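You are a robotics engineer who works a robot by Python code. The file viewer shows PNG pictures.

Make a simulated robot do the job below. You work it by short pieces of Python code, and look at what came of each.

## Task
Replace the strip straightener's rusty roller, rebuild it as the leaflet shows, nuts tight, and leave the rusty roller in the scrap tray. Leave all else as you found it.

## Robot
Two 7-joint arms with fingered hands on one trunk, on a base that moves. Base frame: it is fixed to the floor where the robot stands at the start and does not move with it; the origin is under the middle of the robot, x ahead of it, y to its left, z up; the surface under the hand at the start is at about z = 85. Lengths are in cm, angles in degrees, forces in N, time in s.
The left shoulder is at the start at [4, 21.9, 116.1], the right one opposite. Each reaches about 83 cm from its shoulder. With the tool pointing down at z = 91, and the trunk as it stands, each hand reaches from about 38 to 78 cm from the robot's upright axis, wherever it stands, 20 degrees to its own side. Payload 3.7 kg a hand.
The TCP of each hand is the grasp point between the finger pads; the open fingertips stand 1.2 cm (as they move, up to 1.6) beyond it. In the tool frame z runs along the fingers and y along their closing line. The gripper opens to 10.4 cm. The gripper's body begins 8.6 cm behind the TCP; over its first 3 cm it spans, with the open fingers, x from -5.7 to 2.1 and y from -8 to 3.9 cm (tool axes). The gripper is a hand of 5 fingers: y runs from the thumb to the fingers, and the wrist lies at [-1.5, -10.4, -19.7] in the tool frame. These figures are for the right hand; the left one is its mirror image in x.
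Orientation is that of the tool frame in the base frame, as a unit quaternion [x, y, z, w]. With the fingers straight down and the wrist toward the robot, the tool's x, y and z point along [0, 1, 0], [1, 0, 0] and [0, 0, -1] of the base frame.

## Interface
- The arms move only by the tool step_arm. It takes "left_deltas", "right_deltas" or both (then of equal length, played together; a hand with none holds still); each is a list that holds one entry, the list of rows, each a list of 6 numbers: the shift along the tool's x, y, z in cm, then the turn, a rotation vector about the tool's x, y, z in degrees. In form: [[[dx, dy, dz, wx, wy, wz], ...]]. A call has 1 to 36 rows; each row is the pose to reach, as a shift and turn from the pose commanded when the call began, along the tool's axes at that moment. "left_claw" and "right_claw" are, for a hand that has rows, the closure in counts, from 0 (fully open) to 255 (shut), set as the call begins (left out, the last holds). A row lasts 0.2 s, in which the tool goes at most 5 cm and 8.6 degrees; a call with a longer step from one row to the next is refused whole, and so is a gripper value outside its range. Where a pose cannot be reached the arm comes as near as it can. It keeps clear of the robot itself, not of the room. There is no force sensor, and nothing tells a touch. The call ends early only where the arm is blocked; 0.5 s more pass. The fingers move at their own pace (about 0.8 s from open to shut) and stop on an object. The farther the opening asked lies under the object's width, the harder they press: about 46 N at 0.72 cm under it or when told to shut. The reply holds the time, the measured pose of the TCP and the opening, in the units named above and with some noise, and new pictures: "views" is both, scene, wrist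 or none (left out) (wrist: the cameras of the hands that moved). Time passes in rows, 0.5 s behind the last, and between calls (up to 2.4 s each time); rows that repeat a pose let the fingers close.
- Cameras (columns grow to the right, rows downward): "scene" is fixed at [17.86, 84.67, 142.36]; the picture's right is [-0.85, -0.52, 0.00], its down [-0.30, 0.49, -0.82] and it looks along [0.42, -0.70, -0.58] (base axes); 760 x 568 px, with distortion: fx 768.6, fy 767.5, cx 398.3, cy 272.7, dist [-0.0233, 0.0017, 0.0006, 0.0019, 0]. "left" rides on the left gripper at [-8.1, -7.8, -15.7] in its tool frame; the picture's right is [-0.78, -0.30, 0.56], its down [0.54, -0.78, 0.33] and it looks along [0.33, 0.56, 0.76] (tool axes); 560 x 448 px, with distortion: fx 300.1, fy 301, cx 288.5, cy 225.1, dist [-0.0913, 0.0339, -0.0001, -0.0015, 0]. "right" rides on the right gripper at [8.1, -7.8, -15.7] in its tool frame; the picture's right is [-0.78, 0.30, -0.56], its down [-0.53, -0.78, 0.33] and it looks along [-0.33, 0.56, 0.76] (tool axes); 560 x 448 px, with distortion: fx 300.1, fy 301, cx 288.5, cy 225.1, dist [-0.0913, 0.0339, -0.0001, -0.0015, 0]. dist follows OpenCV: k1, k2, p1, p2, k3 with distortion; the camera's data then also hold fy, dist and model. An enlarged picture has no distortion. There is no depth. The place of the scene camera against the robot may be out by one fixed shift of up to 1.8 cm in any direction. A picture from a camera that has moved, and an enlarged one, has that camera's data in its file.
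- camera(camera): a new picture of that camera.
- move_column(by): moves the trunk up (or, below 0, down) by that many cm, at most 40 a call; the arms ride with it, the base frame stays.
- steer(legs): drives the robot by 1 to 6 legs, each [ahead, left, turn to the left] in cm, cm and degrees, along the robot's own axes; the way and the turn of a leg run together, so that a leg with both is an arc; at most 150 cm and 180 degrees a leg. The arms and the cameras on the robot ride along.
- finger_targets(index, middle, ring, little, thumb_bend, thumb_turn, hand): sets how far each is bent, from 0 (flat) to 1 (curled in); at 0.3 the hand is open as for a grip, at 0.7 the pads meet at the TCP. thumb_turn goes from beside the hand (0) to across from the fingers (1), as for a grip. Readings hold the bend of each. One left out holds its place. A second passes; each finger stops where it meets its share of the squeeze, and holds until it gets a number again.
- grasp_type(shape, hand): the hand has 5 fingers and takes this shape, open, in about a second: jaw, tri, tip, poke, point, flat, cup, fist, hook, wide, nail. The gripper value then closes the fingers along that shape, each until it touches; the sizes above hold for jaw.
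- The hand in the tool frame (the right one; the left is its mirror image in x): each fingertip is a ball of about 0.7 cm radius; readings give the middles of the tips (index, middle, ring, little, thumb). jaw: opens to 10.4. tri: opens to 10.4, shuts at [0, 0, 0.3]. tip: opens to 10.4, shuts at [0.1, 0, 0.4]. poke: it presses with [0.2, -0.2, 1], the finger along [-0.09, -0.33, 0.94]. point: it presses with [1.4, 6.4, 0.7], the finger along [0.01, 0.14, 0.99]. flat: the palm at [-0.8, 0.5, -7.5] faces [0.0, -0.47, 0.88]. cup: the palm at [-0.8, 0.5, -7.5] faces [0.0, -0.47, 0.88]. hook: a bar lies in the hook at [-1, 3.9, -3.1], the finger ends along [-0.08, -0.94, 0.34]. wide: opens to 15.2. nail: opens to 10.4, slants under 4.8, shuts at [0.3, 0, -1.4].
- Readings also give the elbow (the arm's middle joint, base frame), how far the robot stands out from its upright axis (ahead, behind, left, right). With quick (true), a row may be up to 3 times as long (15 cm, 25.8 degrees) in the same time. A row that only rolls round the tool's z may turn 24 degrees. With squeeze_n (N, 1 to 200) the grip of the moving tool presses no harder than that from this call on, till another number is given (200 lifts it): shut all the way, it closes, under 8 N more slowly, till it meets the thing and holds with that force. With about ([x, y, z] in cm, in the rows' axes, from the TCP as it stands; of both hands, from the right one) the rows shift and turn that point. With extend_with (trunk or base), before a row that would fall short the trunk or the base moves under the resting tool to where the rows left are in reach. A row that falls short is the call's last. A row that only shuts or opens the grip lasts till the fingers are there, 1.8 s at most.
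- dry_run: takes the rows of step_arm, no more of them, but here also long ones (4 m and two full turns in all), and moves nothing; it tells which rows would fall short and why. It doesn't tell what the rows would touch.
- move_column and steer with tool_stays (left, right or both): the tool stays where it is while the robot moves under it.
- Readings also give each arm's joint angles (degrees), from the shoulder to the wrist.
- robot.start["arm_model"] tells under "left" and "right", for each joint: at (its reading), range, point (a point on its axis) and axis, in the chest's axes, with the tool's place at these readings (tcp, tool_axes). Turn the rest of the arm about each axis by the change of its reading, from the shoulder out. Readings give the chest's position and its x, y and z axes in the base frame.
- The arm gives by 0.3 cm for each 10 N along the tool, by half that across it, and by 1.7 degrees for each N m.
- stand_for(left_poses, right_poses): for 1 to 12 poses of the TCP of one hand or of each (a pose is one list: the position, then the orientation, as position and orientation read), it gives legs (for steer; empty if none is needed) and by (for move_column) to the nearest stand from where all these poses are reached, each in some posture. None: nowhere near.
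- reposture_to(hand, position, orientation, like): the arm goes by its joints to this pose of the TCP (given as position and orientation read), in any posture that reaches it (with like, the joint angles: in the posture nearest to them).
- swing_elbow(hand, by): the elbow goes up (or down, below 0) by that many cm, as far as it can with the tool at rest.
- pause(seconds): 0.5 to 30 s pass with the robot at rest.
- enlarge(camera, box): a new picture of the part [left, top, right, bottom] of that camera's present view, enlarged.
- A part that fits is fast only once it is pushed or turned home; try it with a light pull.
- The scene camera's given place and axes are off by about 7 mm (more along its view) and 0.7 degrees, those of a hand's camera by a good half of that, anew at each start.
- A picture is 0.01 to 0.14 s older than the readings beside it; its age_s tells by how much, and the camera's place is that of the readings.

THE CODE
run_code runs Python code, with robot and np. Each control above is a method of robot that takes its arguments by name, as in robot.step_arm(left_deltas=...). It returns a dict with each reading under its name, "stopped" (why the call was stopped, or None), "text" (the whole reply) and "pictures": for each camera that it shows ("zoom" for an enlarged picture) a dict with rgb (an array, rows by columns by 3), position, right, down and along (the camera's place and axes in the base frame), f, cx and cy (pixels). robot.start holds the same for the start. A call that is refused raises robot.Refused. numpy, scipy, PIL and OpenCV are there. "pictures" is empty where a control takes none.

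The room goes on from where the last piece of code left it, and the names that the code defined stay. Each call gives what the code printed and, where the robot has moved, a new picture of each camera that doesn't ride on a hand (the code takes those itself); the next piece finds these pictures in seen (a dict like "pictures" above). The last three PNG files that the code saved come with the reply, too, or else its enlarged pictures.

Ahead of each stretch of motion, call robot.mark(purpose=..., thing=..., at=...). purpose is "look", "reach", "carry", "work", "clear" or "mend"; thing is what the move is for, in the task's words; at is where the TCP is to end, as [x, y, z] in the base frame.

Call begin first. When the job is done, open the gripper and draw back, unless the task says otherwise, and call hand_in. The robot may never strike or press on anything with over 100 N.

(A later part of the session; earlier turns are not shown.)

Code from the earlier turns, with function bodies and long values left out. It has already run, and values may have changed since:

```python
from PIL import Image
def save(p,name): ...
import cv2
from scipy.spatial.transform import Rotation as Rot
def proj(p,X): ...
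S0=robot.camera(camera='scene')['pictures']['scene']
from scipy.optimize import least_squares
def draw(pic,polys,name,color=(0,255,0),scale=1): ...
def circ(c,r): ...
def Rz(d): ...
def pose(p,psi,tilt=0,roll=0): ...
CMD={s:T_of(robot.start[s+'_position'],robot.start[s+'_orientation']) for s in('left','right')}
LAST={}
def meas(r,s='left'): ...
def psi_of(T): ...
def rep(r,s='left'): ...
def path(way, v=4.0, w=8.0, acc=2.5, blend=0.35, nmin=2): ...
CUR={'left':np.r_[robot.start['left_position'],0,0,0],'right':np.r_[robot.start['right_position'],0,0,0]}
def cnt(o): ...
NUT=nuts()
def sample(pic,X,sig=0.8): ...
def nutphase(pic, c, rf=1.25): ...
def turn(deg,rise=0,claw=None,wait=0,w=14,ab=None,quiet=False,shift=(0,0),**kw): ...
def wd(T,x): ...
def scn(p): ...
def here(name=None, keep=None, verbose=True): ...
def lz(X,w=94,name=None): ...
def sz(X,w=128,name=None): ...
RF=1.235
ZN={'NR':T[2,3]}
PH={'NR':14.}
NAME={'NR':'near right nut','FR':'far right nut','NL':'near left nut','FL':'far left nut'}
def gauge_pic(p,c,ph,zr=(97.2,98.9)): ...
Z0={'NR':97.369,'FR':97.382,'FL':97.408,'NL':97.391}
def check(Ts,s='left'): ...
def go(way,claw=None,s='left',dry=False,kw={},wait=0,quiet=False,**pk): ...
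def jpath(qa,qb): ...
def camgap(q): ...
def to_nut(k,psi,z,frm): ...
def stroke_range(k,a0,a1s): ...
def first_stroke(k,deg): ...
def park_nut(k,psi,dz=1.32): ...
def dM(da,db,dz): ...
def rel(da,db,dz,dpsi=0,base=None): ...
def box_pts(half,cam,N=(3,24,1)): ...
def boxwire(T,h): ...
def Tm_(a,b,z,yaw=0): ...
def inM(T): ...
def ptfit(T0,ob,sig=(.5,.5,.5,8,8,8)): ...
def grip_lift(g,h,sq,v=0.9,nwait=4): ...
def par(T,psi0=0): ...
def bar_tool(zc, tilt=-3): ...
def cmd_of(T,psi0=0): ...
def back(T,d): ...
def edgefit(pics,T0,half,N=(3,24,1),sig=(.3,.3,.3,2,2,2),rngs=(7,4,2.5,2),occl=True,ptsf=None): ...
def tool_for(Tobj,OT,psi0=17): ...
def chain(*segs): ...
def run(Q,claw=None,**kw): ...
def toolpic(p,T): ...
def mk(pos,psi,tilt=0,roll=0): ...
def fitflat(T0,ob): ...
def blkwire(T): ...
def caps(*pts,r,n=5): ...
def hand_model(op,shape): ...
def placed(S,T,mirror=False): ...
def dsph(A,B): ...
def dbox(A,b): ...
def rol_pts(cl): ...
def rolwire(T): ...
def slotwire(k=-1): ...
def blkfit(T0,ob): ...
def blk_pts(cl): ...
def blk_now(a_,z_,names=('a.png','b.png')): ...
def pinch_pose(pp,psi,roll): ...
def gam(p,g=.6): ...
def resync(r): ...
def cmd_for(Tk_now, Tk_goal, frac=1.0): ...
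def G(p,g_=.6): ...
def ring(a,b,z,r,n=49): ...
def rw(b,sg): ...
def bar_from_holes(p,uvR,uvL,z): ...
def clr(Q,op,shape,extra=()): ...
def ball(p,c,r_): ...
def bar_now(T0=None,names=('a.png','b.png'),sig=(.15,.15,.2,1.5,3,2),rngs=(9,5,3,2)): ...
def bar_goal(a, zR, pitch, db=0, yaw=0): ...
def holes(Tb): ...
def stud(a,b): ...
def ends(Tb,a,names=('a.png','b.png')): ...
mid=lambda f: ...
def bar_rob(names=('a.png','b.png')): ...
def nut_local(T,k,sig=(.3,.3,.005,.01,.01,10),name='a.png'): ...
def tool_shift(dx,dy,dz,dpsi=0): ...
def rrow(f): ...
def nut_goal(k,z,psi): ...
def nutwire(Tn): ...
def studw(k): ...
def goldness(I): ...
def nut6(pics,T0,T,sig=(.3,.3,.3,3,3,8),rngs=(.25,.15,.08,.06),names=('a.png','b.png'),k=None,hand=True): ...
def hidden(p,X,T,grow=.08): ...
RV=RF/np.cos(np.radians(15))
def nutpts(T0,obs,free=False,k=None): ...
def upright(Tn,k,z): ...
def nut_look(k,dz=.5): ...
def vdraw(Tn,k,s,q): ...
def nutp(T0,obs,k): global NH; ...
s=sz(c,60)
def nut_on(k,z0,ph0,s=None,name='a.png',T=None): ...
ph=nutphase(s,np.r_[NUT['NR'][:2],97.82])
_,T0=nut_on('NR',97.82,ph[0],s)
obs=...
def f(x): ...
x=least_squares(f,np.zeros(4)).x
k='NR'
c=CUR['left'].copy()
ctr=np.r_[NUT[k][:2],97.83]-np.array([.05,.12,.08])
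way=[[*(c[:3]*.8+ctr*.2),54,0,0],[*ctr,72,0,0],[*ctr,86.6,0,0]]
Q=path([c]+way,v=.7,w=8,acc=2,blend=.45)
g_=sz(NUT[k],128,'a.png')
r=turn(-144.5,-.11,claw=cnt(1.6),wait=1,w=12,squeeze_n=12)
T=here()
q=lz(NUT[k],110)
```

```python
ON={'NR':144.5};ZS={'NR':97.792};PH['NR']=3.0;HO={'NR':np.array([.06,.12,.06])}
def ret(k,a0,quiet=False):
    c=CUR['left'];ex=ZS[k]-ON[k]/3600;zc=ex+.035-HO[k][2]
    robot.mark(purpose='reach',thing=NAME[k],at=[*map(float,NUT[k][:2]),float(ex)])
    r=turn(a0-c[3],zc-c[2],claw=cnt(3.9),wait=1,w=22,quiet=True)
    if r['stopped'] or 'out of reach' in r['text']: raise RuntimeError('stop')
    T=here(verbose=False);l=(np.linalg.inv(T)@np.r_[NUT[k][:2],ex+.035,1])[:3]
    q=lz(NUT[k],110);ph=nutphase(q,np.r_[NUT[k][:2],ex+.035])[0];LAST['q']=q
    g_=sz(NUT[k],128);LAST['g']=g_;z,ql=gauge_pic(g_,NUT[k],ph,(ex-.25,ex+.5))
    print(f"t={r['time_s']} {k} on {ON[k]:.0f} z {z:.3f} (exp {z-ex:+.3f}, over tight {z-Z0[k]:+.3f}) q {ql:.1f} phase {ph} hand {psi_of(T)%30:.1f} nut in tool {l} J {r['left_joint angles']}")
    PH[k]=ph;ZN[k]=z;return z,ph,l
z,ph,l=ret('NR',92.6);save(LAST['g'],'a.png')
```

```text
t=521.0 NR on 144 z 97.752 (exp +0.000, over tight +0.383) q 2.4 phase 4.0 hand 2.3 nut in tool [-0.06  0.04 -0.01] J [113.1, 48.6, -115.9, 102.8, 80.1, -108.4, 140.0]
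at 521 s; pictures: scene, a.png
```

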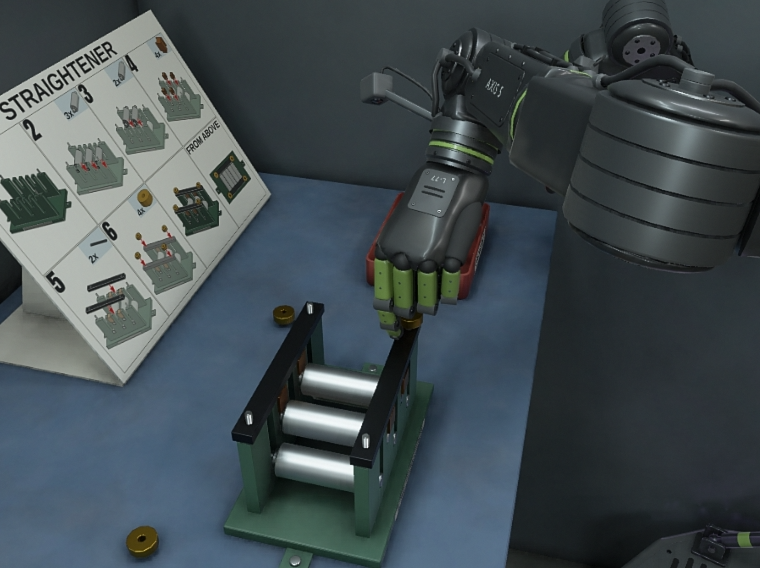

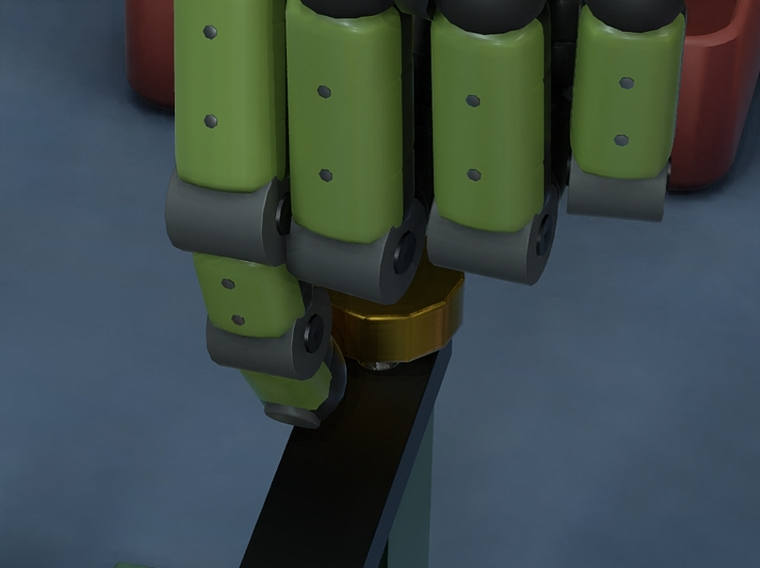

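```python
def on_stroke(k,deg=150,sq=14,w=18,op=1.6,push=.03,shift=(0,0)):
    c=CUR['left'];robot.mark(purpose='work',thing=NAME[k],at=[*map(float,NUT[k][:2]),float(ZS[k]-(ON[k]+deg)/3600)])
    r=turn(-deg,-deg/3600-push,claw=cnt(op),wait=1,w=w,squeeze_n=sq,quiet=True,shift=shift)
    if r['stopped'] or 'out of reach' in r['text']: raise RuntimeError('stop')
    ft=r['left_fingertips'];Tm=meas(r);D=np.degrees(Rot.from_matrix(Tm[:3,:3]@CMD['left'][:3,:3].T).as_rotvec());ON[k]+=deg
    print(f"   stroke: open {r['left_opening']} tips x {ft[0][0]},{ft[4][0]} dpos {Tm[:3,3]-CMD['left'][:3,3]} lag {D[2]:.2f} gap {camgap(r['left_joint angles']):.1f} J6 {r['left_joint angles'][5]}")
    if not(1.75<r['left_opening']<2.45 and abs(ft[0][0])<.5 and abs(ft[4][0])<.5): raise RuntimeError('grip')
    return r
for i in range(4):
    r=on_stroke('NR');z,ph,l=ret('NR',93.2)
    if abs(z-(ZS['NR']-ON['NR']/3600))>.03 or np.hypot(*l[:2])>.2: break
```

```text
stroke: open 2.26 tips x -0.12,-0.14 dpos [0.05 0.09 0.18] lag -0.80 gap 10.0 J6 -60.5
t=527.2 NR on 294 z 97.710 (exp -0.000, over tight +0.341) q 2.6 phase 5.0 hand 2.5 nut in tool [0.03 0.05 0.01] J [113.1, 48.6, -115.9, 102.6, 80.2, -108.2, 140.3]
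   stroke: open 2.37 tips x -0.06,-0.19 dpos [ 0.08  0.15 -0.02] lag -0.07 gap 10.1 J6 -59.8
t=533.5 NR on 444 z 97.672 (exp +0.003, over tight +0.303) q 2.8 phase 7.0 hand 2.7 nut in tool [ 0.04 -0.03 -0.01] J [111.8, 48.6, -115.1, 102.4, 79.4, -108.6, 140.6]
   stroke: open 2.29 tips x 0.04,-0.02 dpos [0.01 0.02 0.07] lag -0.43 gap 10.1 J6 -60.1
t=540.1 NR on 594 z 97.631 (exp +0.005, over tight +0.262) q 2.6 phase 8.0 hand 3.0 nut in tool [-0.02  0.03  0.  ] J [112.9, 48.4, -116.2, 102.5, 80.3, -108.1, 140.9]
   stroke: open 2.19 tips x -0.15,-0.25 dpos [0.16 0.17 0.18] lag -0.32 gap 10.1 J6 -59.6
t=546.7 NR on 744 z 97.593 (exp +0.008, over tight +0.224) q 2.7 phase 9.0 hand 2.8 nut in tool [-0.02  0.03 -0.01] J [113.0, 48.6, -116.0, 102.6, 80.2, -108.0, 140.5]
at 547 s; pictures: scene, 950_zoom.png, 954_zoom.png, 955_zoom.png
```

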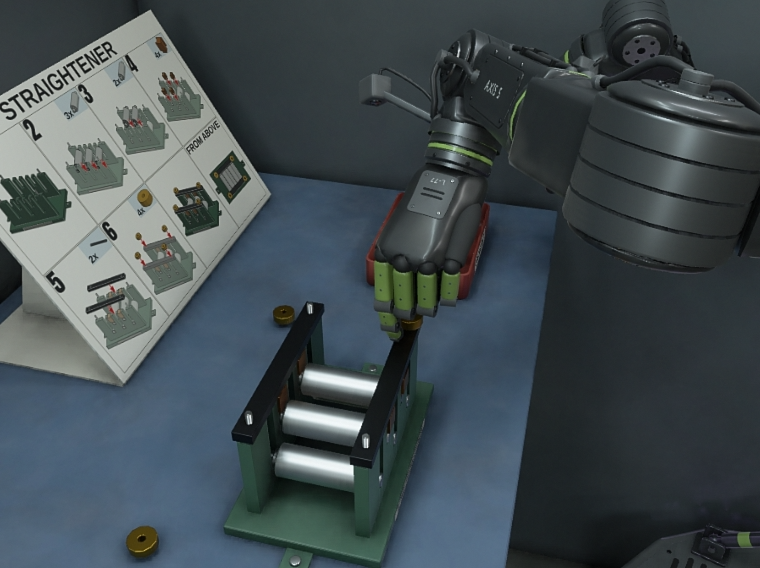

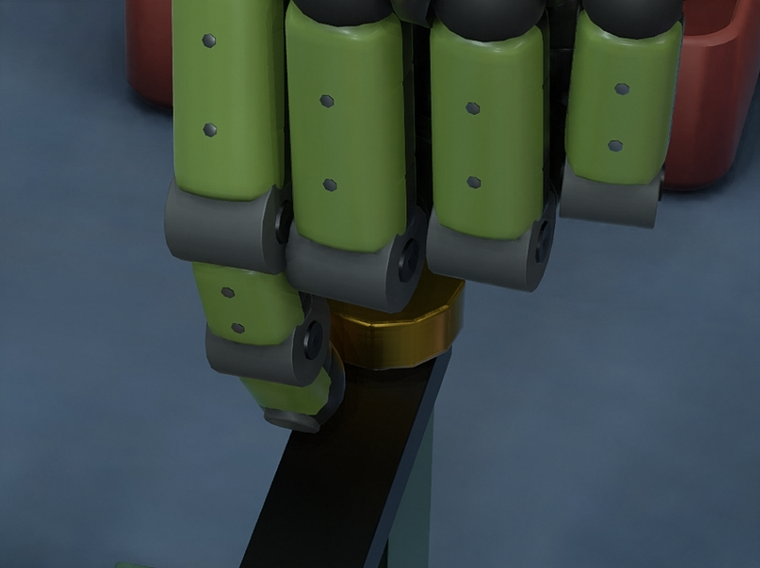

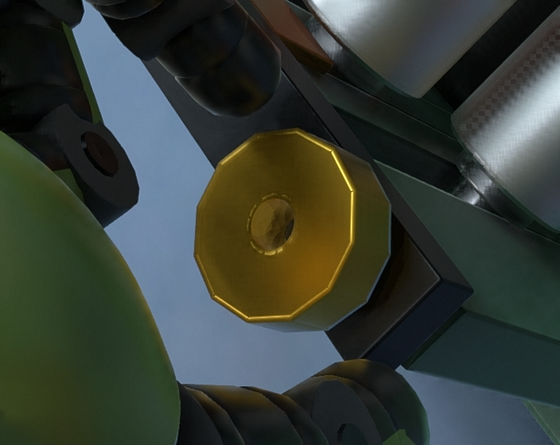

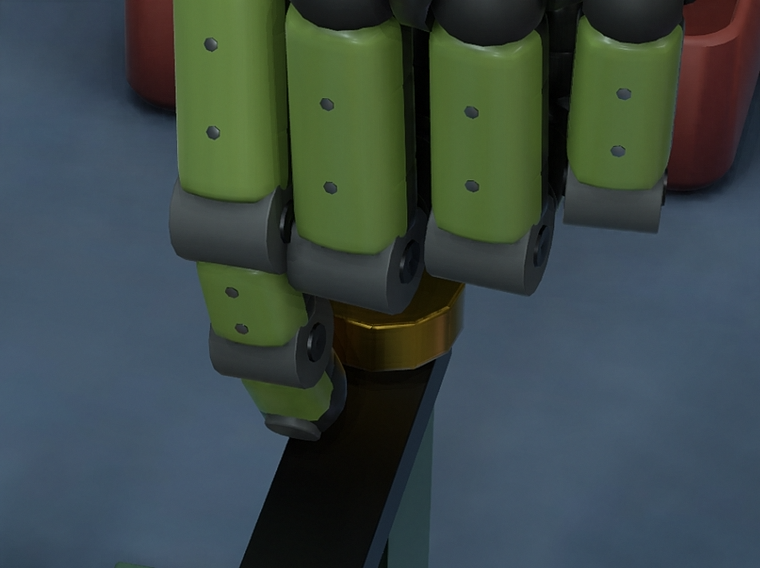

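```python
def spin(k,n,amax,amin=-58.5,sq=14):
    for i in range(n):
        c=CUR['left'][3]
        # longest stroke after which the flats can be regripped within amax
        best=None
        for a1 in np.arange(amin,amin+12,.25):
            ph=(PH[k]-(c-a1)+1.3)%30;a0=amax-((amax-.4-ph)%30);mis=0
            if amax-a0>27: mis=30-(amax-a0);a0=amax
            sc=(c-a1)+a0-3*mis
            if best is None or sc>best[0]: best=(sc,a1,a0)
        _,a1,a0=best
        Ts=[pose(CUR['left'][:3],a) for a in np.r_[np.linspace(c,a1,14)[1:],np.linspace(a1,a0,12)[1:]]];ok,t=check(Ts)
        if not ok: print(a1,a0,t);return False
        print(f'{c:.1f} -> {a1:.1f} -> {a0:.1f}',end=' ')
        r=on_stroke(k,c-a1,sq=sq);ON[k]-=1.3;z,ph,l=ret(k,a0)
        if abs(z-(ZS[k]-ON[k]/3600))>.03 or np.hypot(*l[:2])>.2: print('check!');return False
    return True
ON['NR']-=5
spin('NR',4,97.5)
```

```text
93.2 -> -58.5 -> 97.5    stroke: open 1.85 tips x -0.14,-0.2 dpos [0.15 0.04 0.08] lag -0.43 gap 10.0 J6 -60.9
t=554.2 NR on 890 z 97.551 (exp +0.006, over tight +0.182) q 2.3 phase 7.0 hand 7.2 nut in tool [-0.03  0.04  0.05] J [112.9, 47.2, -116.8, 100.6, 82.5, -108.8, 144.1]
97.5 -> -58.5 -> 92.7    stroke: open 1.88 tips x -0.01,-0.08 dpos [0.1  0.14 0.19] lag -0.29 gap 10.0 J6 -60.4
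t=561.2 NR on 1045 z 97.507 (exp +0.005, over tight +0.138) q 2.4 phase 3.0 hand 2.5 nut in tool [ 0.02 -0.   -0.09] J [112.3, 48.8, -115.6, 102.9, 79.6, -108.1, 140.6]
92.7 -> -58.5 -> 93.5    stroke: open 2.22 tips x -0.07,-0.09 dpos [0.18 0.05 0.08] lag -0.18 gap 10.0 J6 -60.4
t=568.1 NR on 1195 z 97.466 (exp +0.006, over tight +0.097) q 2.3 phase 5.0 hand 3.3 nut in tool [-0.06  0.07 -0.1 ] J [112.4, 48.5, -115.8, 102.8, 80.0, -108.3, 141.4]
93.5 -> -58.5 -> 94.7    stroke: open 2.24 tips x 0.03,-0.11 dpos [ 0.11 -0.02  0.12] lag -0.54 gap 10.0 J6 -60.4
t=575.0 NR on 1345 z 97.424 (exp +0.006, over tight +0.055) q 2.3 phase 4.0 hand 4.5 nut in tool [0.06 0.11 0.06] J [113.3, 47.8, -117.0, 101.7, 81.4, -107.8, 142.0]
at 575 s; pictures: scene, 974_zoom.png, 979_zoom.png, 980_zoom.png
```

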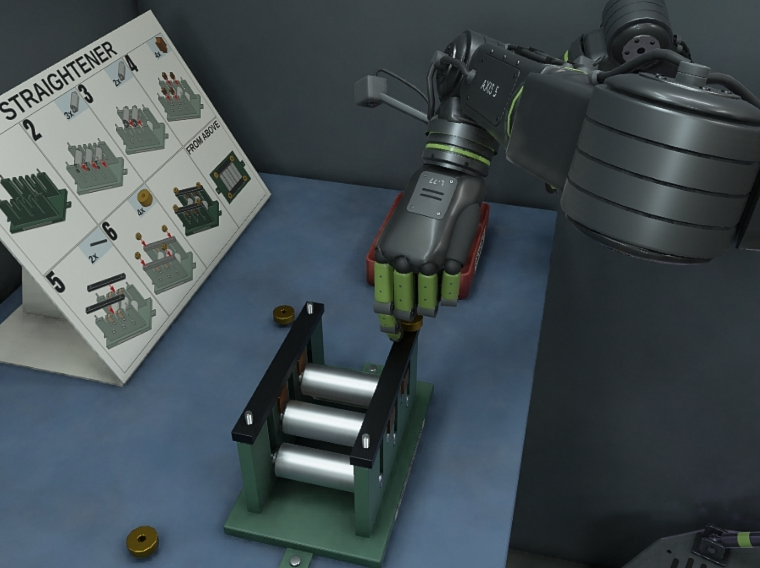

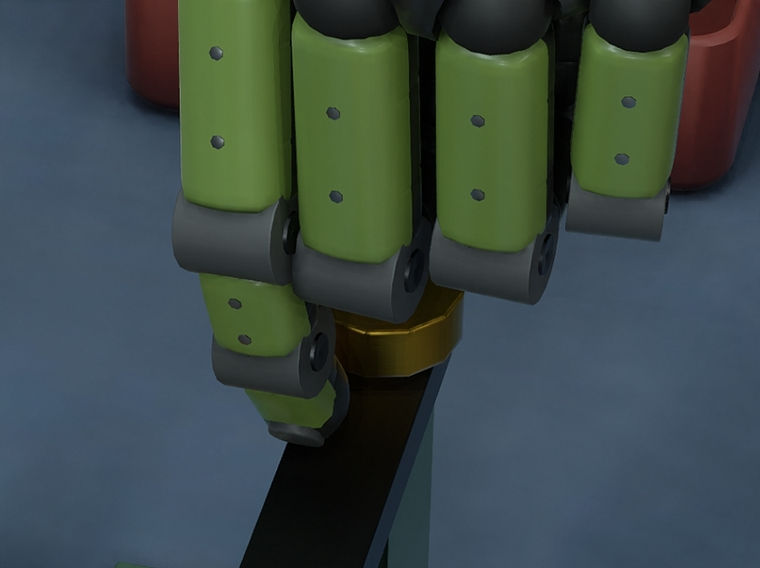

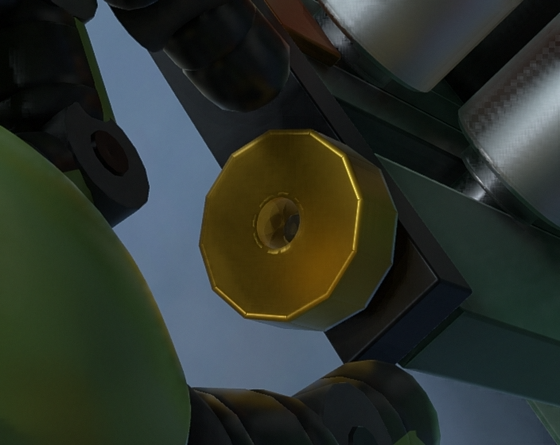

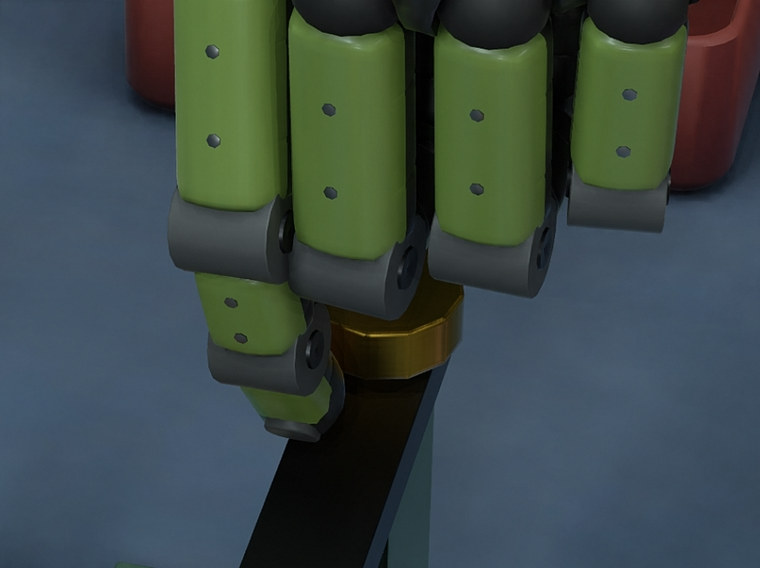

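```python
def phase_fine(q,c):
    ph,sc_=nutphase(q,c);i=int(ph);w=np.array([sc_[(i+j)%30] for j in range(-4,5)]);w=np.maximum(w-w.min()-.3*(w.max()-w.min()),0);return (i+(w*np.arange(-4,5)).sum()/w.sum())%30
def tight_step(k,deg,close=False,sq=30,w=10,op=1.2,name=None):
    kw=dict(claw=cnt(op),wait=1,squeeze_n=sq) if close else {}
    r=turn(-deg,-deg/3600,w=w,quiet=True,**kw)
    if r['stopped'] or 'out of reach' in r['text']: raise RuntimeError('stop')
    T=here(verbose=False);zt=ZS[k]-(ON[k]+deg)/3600+.035;c=np.r_[NUT[k][:2],zt];q=lz(c,100);ph=phase_fine(q,c);LAST['q']=q
    lag=(ph-(PH[k]-deg)+8)%30-8;ON[k]+=deg-lag;PH[k]=ph;ft=r['left_fingertips'];l=(np.linalg.inv(T)@np.r_[c,1])[:3]
    rel_=(ph-psi_of(T)+10)%30-10
    print(f"t={r['time_s']} psi {CUR['left'][3]:.1f} (true {psi_of(T):.1f}) nut turned {deg-lag:.1f} of {deg:.0f}; total {ON[k]:.0f}; phase {ph:.1f}; nut-hand {rel_:+.1f}; open {r['left_opening']} tips {ft[0]} {ft[4]} nut in tool {l}")
    if name: draw(G(q,.7),[circ(c,1.28)],name)
    return deg-lag,rel_
PH['NR']=phase_fine(LAST['q'],np.r_[NUT['NR'][:2],97.455]);print(PH['NR'])
robot.mark(purpose='work',thing=NAME['NR'],at=[*map(float,NUT['NR'][:2]),97.42])
d,rl=tight_step('NR',70,close=True,name='a.png')
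```

```text
4.213010204081632
t=577.9 psi 24.7 (true 24.1) nut turned 66.9 of 70; total 1412; phase 27.3; nut-hand +3.2; open 1.87 tips [-0.03, 1.66, 0.28] [-0.08, -1.59, 0.23] nut in tool [-0.06  0.06  0.03]
at 578 s; pictures: scene, a.png
```

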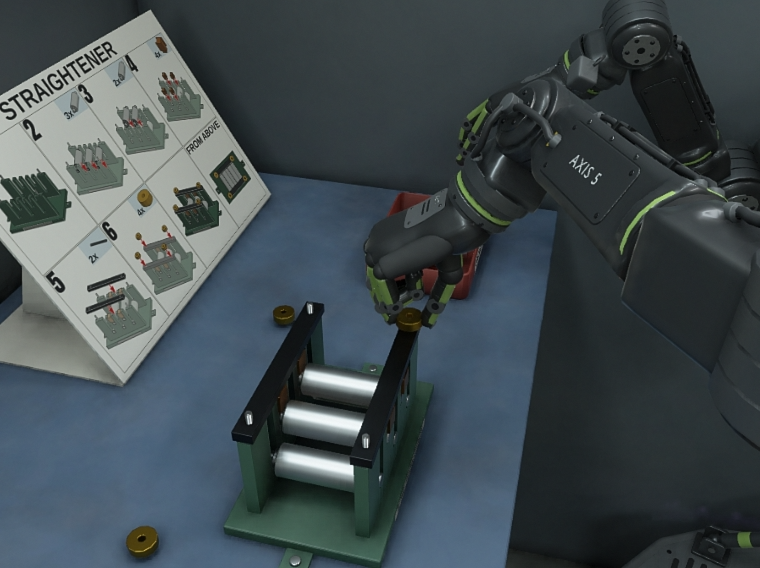

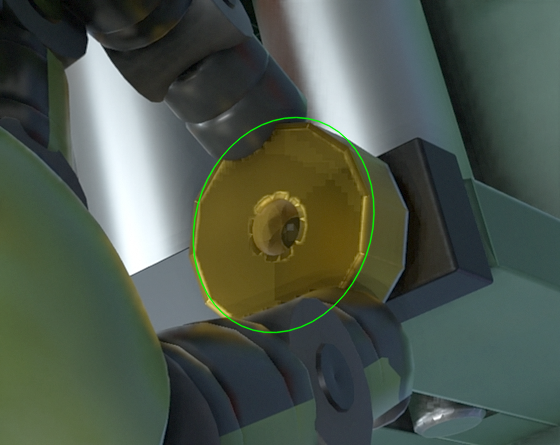

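```python
for i in range(4):
    d,rl=tight_step('NR',20.7,name='a.png')
    if d<15 or rl>8: break
s=sz(NUT['NR'],64);save(G(s,.6),'b.png')
```

```text
t=579.2 psi 4.0 (true 3.6) nut turned 24.5 of 21; total 1437; phase 2.7; nut-hand -0.9; open 1.86 tips [-0.03, 1.66, 0.28] [0.08, -1.58, 0.27] nut in tool [0.03 0.08 0.03]
t=580.4 psi -16.7 (true -17.2) nut turned 20.5 of 21; total 1457; phase 12.2; nut-hand -0.6; open 1.84 tips [-0.03, 1.66, 0.28] [0.09, -1.65, 0.34] nut in tool [-0.04  0.08 -0.01]
t=581.7 psi -37.4 (true -37.9) nut turned 19.7 of 21; total 1477; phase 22.5; nut-hand +0.3; open 1.86 tips [-0.03, 1.66, 0.28] [0.05, -1.58, 0.28] nut in tool [-0.01  0.09 -0.02]
t=583.1 psi -58.1 (true -58.4) nut turned 16.9 of 21; total 1494; phase 5.6; nut-hand +4.0; open 1.87 tips [-0.03, 1.66, 0.28] [-0.08, -1.69, 0.24] nut in tool [-0.04  0.13  0.04]
at 583 s; pictures: scene, a.png, b.png
```

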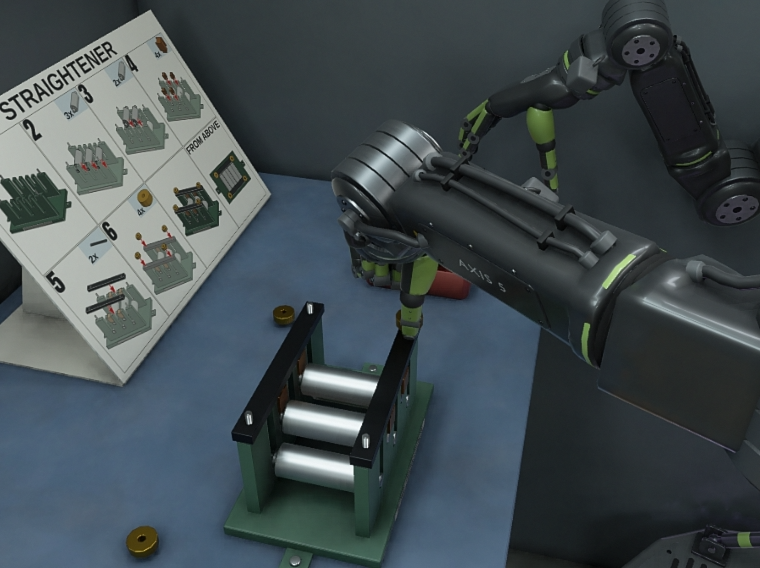

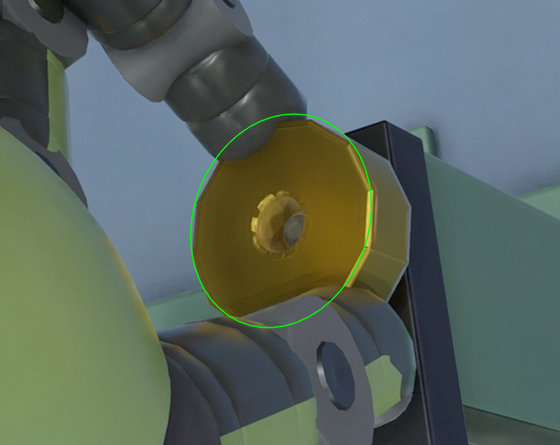

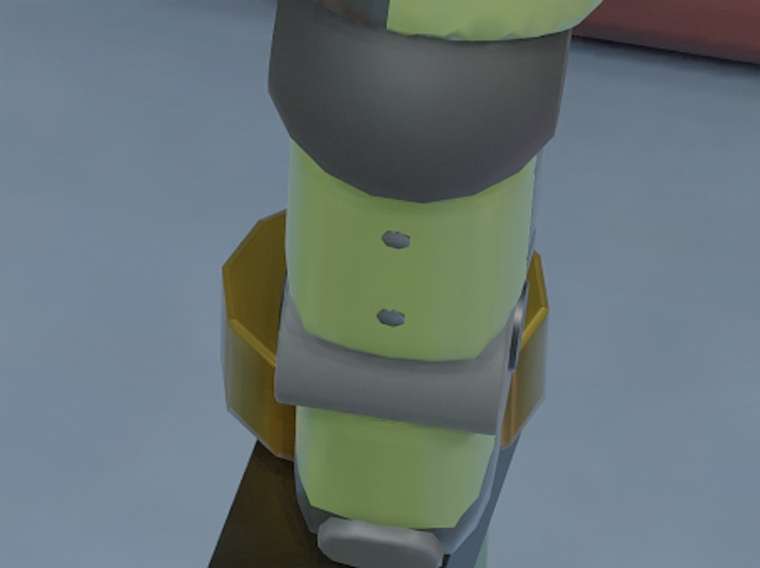

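```python
z,ph,l=ret('NR',66);PH['NR']=phase_fine(LAST['q'],np.r_[NUT['NR'][:2],97.41]);print(PH['NR'])
s=sz(NUT['NR']-[0,0,.6],64);save(G(s,.55),'a.png');save(G(LAST['q'],.6),'b.png')
```

```text
t=585.9 NR on 1494 z 97.392 (exp +0.015, over tight +0.023) q 2.8 phase 6.0 hand 5.6 nut in tool [ 0.06 -0.04  0.03] J [112.2, 57.4, -113.5, 113.8, 66.8, -99.3, 118.7]
6.212355212355212
at 586 s; pictures: scene, a.png, b.png
```

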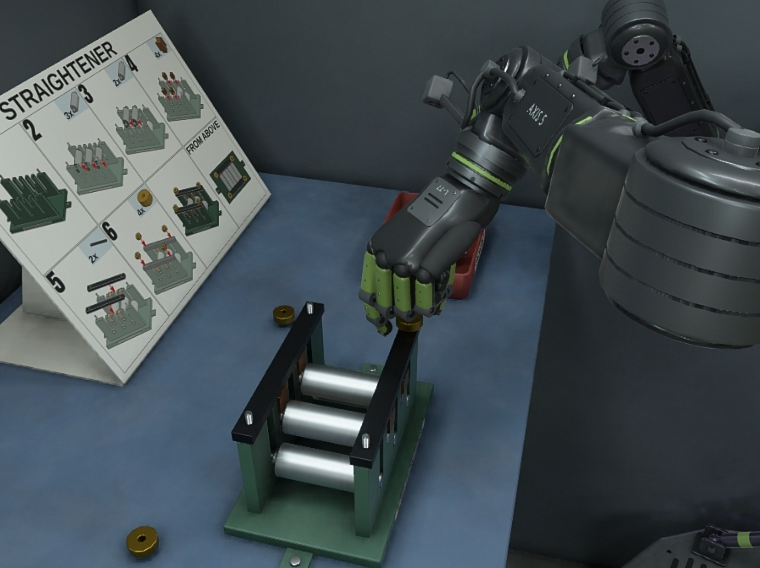

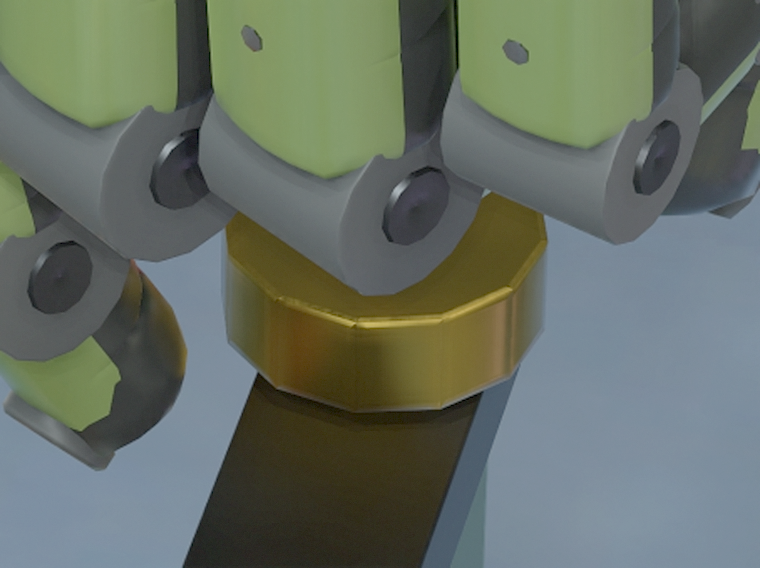

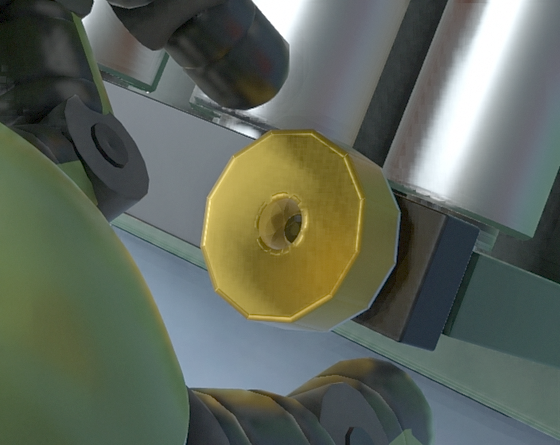

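```python
robot.mark(purpose='work',thing=NAME['NR'],at=[*map(float,NUT['NR'][:2]),97.4])
d,rl=tight_step('NR',16,close=True,sq=35,op=1.0,w=6,name='a.png')
n=0
while d>9 and rl<9 and CUR['left'][3]>-40 and n<6:
    d,rl=tight_step('NR',16,w=6,name='a.png');n+=1
s=sz(NUT['NR']-[0,0,.6],64);save(G(s,.55),'b.png');rep(LAST['r'])
```

```text
t=588.2 psi 50.0 (true 49.5) nut turned 7.7 of 16; total 1502; phase 28.5; nut-hand +9.0; open 2.01 tips [-0.02, 1.69, 0.39] [-0.25, -1.57, 0.26] nut in tool [-0.08  0.07 -0.03]
t=588.2 stop=None pos=[46.3  34.52 97.4 ] psi=49.5 dpos=[-0.04  0.14  0.05] drot=[ 0.06  0.83 -0.49] open=2.01 q=[112.8, 62.7, -113.3, 118.1, 62.0, -91.9, 103.9]
at 588 s; pictures: scene, a.png, b.png
```

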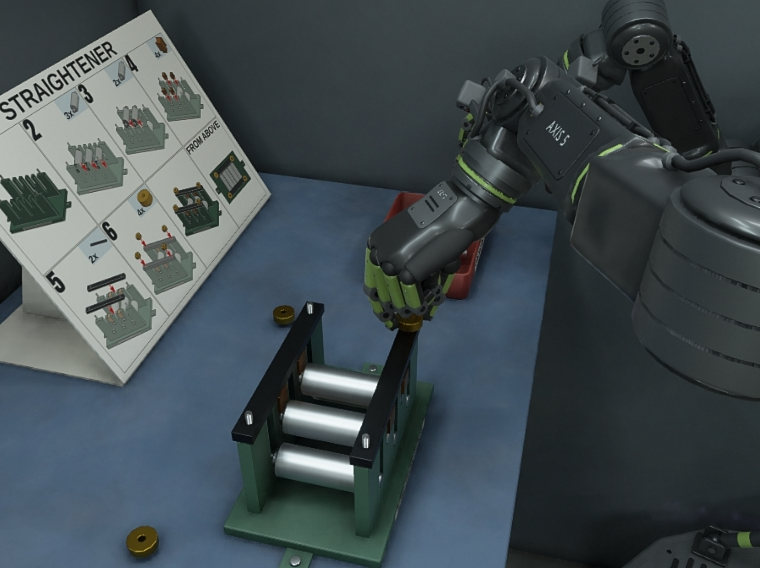

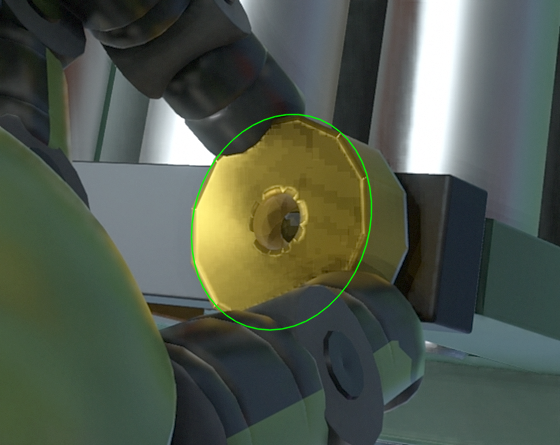

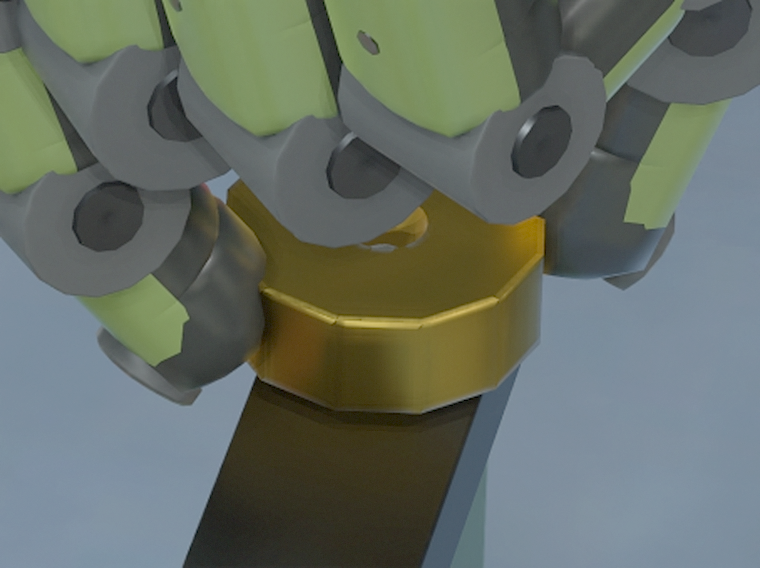

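```python
def phase_scene(k,z=97.425,name=None):
    # phase from the bright top edge and the lower outline, seen by the scene camera
    s=sz(NUT[k]-[0,0,.6],64);c=np.r_[NUT[k][:2],z];v=s['position']-c;hd=np.degrees(np.arctan2(v[1],v[0]));best=[]
    for ph in np.arange(0,30,.5):
        an=ph+30*np.arange(12);an=np.radians(an[np.abs((an-hd+180)%360-180)<52]);t=np.linspace(-.31,.31,15)
        nrm=np.stack([np.cos(an),np.sin(an),0*an],1);tg=np.stack([-np.sin(an),np.cos(an),0*an],1);sc_=0
        zs=np.arange(-.12,.12,.005)
        X=c+nrm[None,:,None,:]*RF+tg[None,:,None,:]*t[None,None,:,None]+np.c_[0*zs,0*zs,zs-.92][:,None,None,:]
        I=sample(s,X.reshape(-1,3)).reshape(len(zs),-1,3);Gd=np.linalg.norm(I[4:]-I[:-4],axis=2);Gd/=Gd.max(0)+5;best.append(Gd.mean(1).max())
    best=np.array(best);i=best.argmax();w=np.array([best[(i+j)%60] for j in range(-8,9)]);w=np.maximum(w-w.min()-.4*(w.max()-w.min()),0)
    if name: save(G(s,.55),name)
    return (i+(w*np.arange(-8,9)).sum()/w.sum())/2%30
print(phase_scene('NR'))
d,rl=tight_step('NR',12,w=5,name='a.png');print(phase_scene('NR',name='b.png'));rep(LAST['r'])
```

```text
28.852531373644904
t=589.5 psi 38.0 (true 37.7) nut turned 10.8 of 12; total 1512; phase 17.7; nut-hand +10.0; open 2.02 tips [-0.02, 1.69, 0.39] [-0.25, -1.57, 0.26] nut in tool [-0.06  0.09 -0.05]
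17.728109774795783
t=589.5 stop=None pos=[46.3  34.52 97.37] psi=37.8 dpos=[-0.04  0.14  0.03] drot=[ 0.3   0.36 -0.21] open=2.02 q=[112.9, 67.2, -112.9, 120.4, 59.5, -85.0, 92.2]
at 589 s; pictures: scene, a.png, b.png
```

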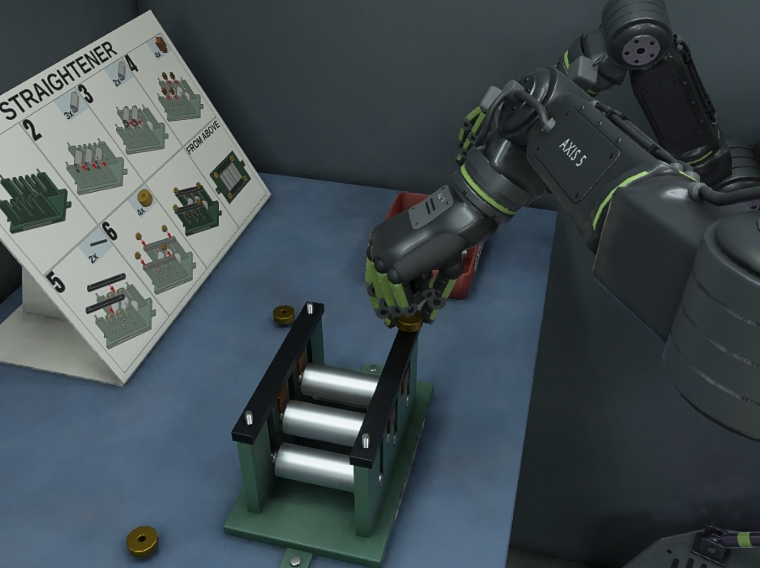

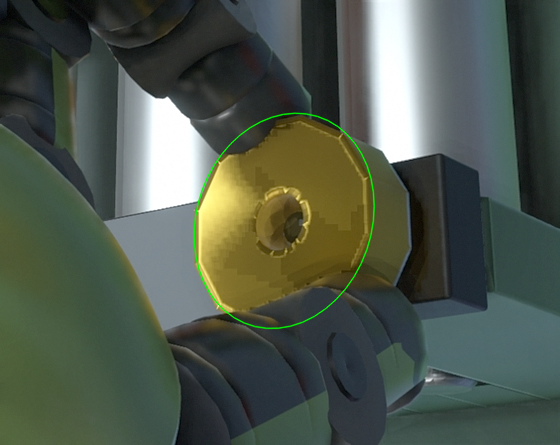

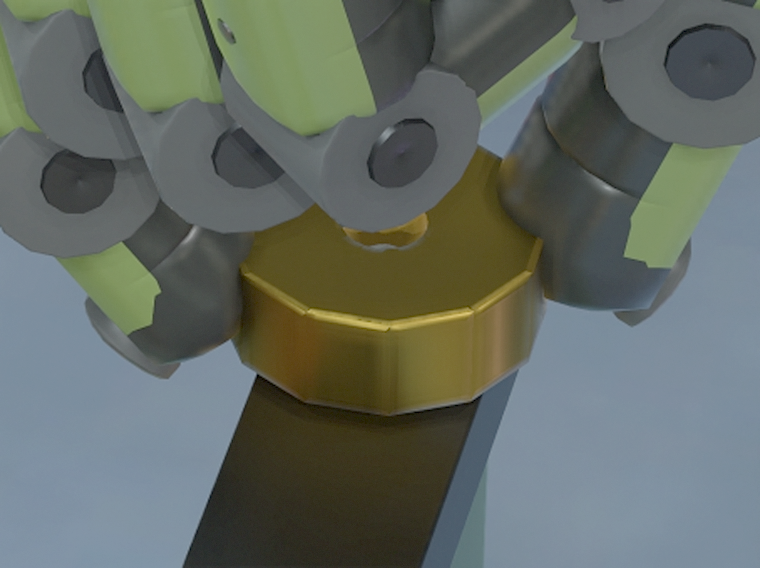

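```python
n=0
while CUR['left'][3]>-42 and n<6:
    d,rl=tight_step('NR',15,w=6,name='a.png');n+=1
    if d<9 or rl>16: break
print(phase_scene('NR',name='b.png'));rep(LAST['r'])
```

```text
t=590.9 psi 23.0 (true 22.6) nut turned 8.4 of 15; total 1521; phase 9.3; nut-hand +16.7; open 2.07 tips [-0.15, 1.62, 0.34] [-0.04, -1.47, 0.3] nut in tool [ 0.35  0.04 -0.07]
8.70190999852462
t=590.9 stop=None pos=[46.55 34.3  97.3 ] psi=22.6 dpos=[ 0.21 -0.08 -0.04] drot=[-0.22  0.29 -0.41] open=2.07 q=[116.4, 72.1, -115.3, 120.9, 61.3, -74.4, 75.6]
at 591 s; pictures: scene, a.png, b.png
```

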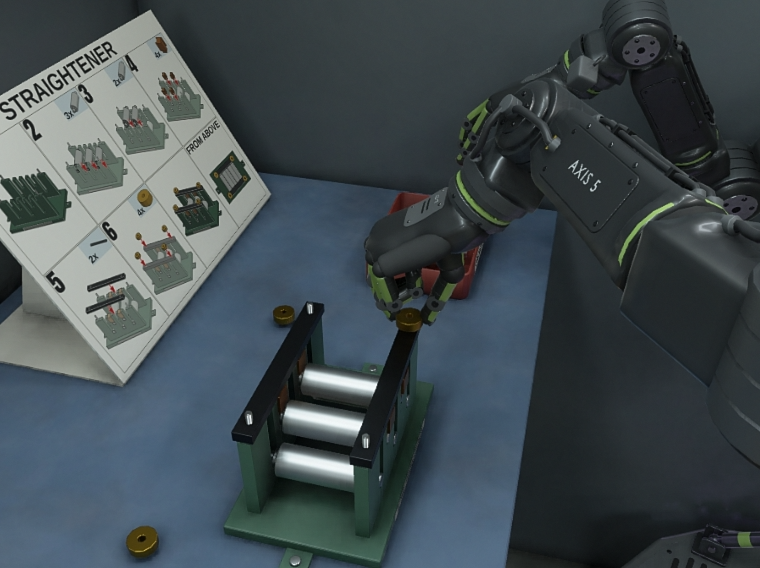

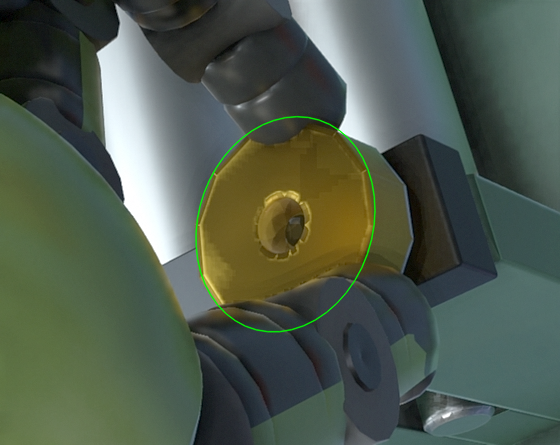

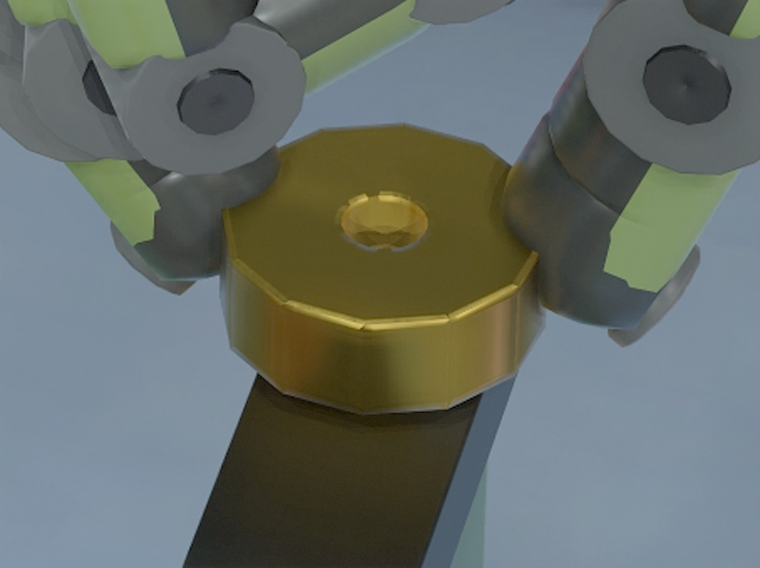

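```python
z,ph,l=ret('NR',42.5);PH['NR']=phase_scene('NR');print(PH['NR'],phase_fine(LAST['q'],np.r_[NUT['NR'][:2],97.41]))
robot.mark(purpose='work',thing=NAME['NR'],at=[*map(float,NUT['NR'][:2]),97.4])
d,rl=tight_step('NR',15,close=True,sq=46,op=1.0,w=4,name='a.png');print(phase_scene('NR',name='b.png'));rep(LAST['r'])
```

```text
t=592.8 NR on 1521 z 97.392 (exp +0.022, over tight +0.023) q 3.0 phase 9.0 hand 12.0 nut in tool [-0.01 -0.09 -0.  ] J [114.9, 65.6, -115.2, 119.6, 60.7, -86.5, 96.9]
8.694026535542056 8.723837209302326
t=594.8 psi 27.5 (true 27.4) nut turned 0.4 of 15; total 1521; phase 8.3; nut-hand +10.9; open 2.23 tips [-0.04, 1.97, 0.29] [-0.52, -1.31, 0.26] nut in tool [-0.11  0.36 -0.13]
8.499652156222465
t=594.8 stop=None pos=[45.98 34.38 97.28] psi=27.3 dpos=[-0.36  0.   -0.06] drot=[-0.12  0.47 -0.17] open=2.23 q=[114.8, 71.0, -114.6, 121.2, 59.9, -77.7, 81.1]
at 595 s; pictures: scene, a.png, b.png
```

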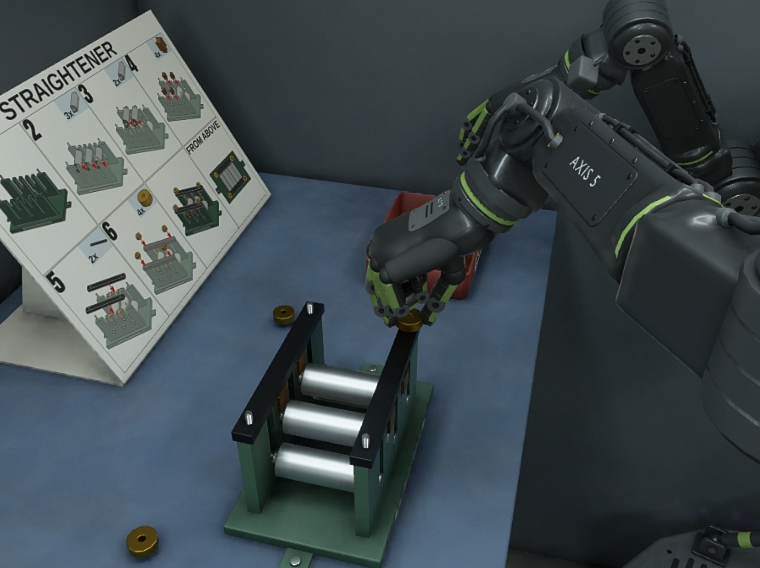

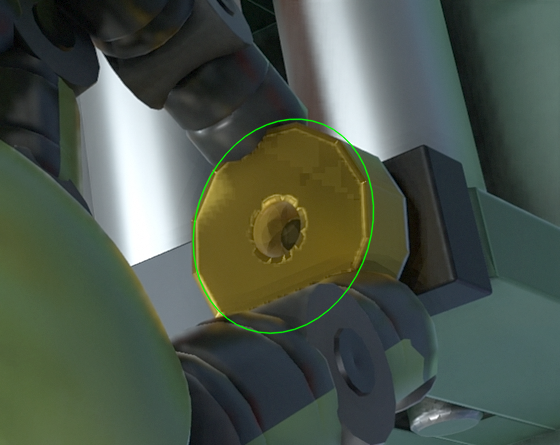

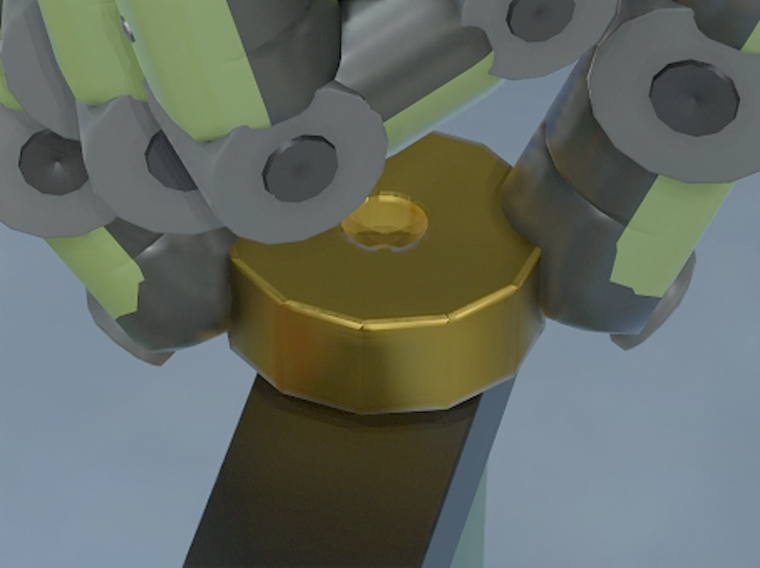

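```python
import os,glob,re
fs=sorted(glob.glob('*zoom*.png'),key=lambda f:int(re.match(r'(\d+)',os.path.basename(f)).group(1)) if re.match(r'(\d+)',os.path.basename(f)) else 0);print(os.getcwd(),len(fs),fs[:12])
cands=[]
for n_,v in list(globals().items()):
    vs=[(n_,v)]
    if isinstance(v,dict) and 'rgb' not in v: vs=[(f'{n_}[{k_!r}]',v_) for k_,v_ in v.items()]
    elif isinstance(v,(list,tuple)): vs=[(f'{n_}[{i_}]',v_) for i_,v_ in enumerate(v)]
    for nm,p in vs:
        if isinstance(p,dict) and 'rgb' in p and 'position' in p and np.linalg.norm(np.array(p['position'])-scn(S0)['position'])<3:
            vis=[k_ for k_ in NUT if (lambda u:20<u[0]<p['rgb'].shape[1]-20 and 20<u[1]<p['rgb'].shape[0]-20)(proj(p,NUT[k_])[0])]
            if vis: cands.append((nm,round(p['f']),vis))
print(cands)
```

```text
/workdir/runs/start0 0 []
[("seen['scene']", 769, ['NR', 'FR', 'NL', 'FL']), ('z4', 1507, ['NR', 'FR', 'NL', 'FL']), ('z7', 4820, ['FL']), ('z8', 3623, ['NL']), ('S0', 769, ['NR', 'FR', 'NL', 'FL']), ('sC', 5797, ['NL']), ('sD', 4520, ['NL']), ("LAST['g']", 4561, ['NR']), ('s1', 3070, ['NR', 'FR']), ('pic', 4512, ['FL']), ('s2', 2323, ['FR', 'NL', 'FL']), ('_', 9735, ['NR']), ('s3', 2913, ['NL', 'FL']), ('s4', 3893, ['NR']), ('s5', 3893, ['NR']), ('s6', 4561, ['NR']), ('s7', 4561, ['NR']), ('s', 9095, ['NR']), ('s8', 5810, ['NR']), ('s9', 4540, ['NR', 'FR']), ('sbF', 1749, ['FR', 'FL']), ('sbN', 2079, ['NL']), ('sn', 8343, ['NR']), ('sfull', 1929, ['NR', 'NL', 'FL']), ('S0c', 769, ['NR', 'FR', 'NL', 'FL']), ('sR', 3062, ['NL']), ('sF', 3040, ['FL']), ('sFR', 9079, ['FR']), ('sc', 769, ['NR', 'FR', 'NL', 'FL']), ('g_', 4561, ['NR'])]
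at 595 s; pictures: none, as the robot has not moved
```

```python
def patch(p,k,half=2.0,n=240,z=97.0):
    p=scn(p);c=np.r_[NUT[k][:2],z];d=c-p['position'];d/=np.linalg.norm(d);u=np.cross(d,[0,0,1]);u/=np.linalg.norm(u);v=np.cross(d,u)
    t=np.linspace(-half,half,n);X=c+t[None,:,None]*u+t[:,None,None]*v;uv=proj(p,X.reshape(-1,3)).reshape(n,n,2).astype(np.float32)
    return cv2.remap(np.ascontiguousarray(p['rgb']),uv[...,0],uv[...,1],cv2.INTER_CUBIC)
names_=['S0','z4','s1','s4','s5','s6','s7','s8','s9','sn'];ims=[]
for nm in names_:
    im=(255*(patch(globals()[nm],'NR')/255.)**.6).astype(np.uint8);cv2.putText(im,nm,(5,20),0,.6,(255,255,0),1);ims.append(im)
now=sz(NUT['NR'],128);im=(255*(patch(now,'NR')/255.)**.6).astype(np.uint8);ims+=[im,im*0]
Image.fromarray(np.vstack([np.hstack(ims[i:i+4]) for i in(0,4,8)])).save('a.png')
```

```text
at 595 s; pictures: a.png
```

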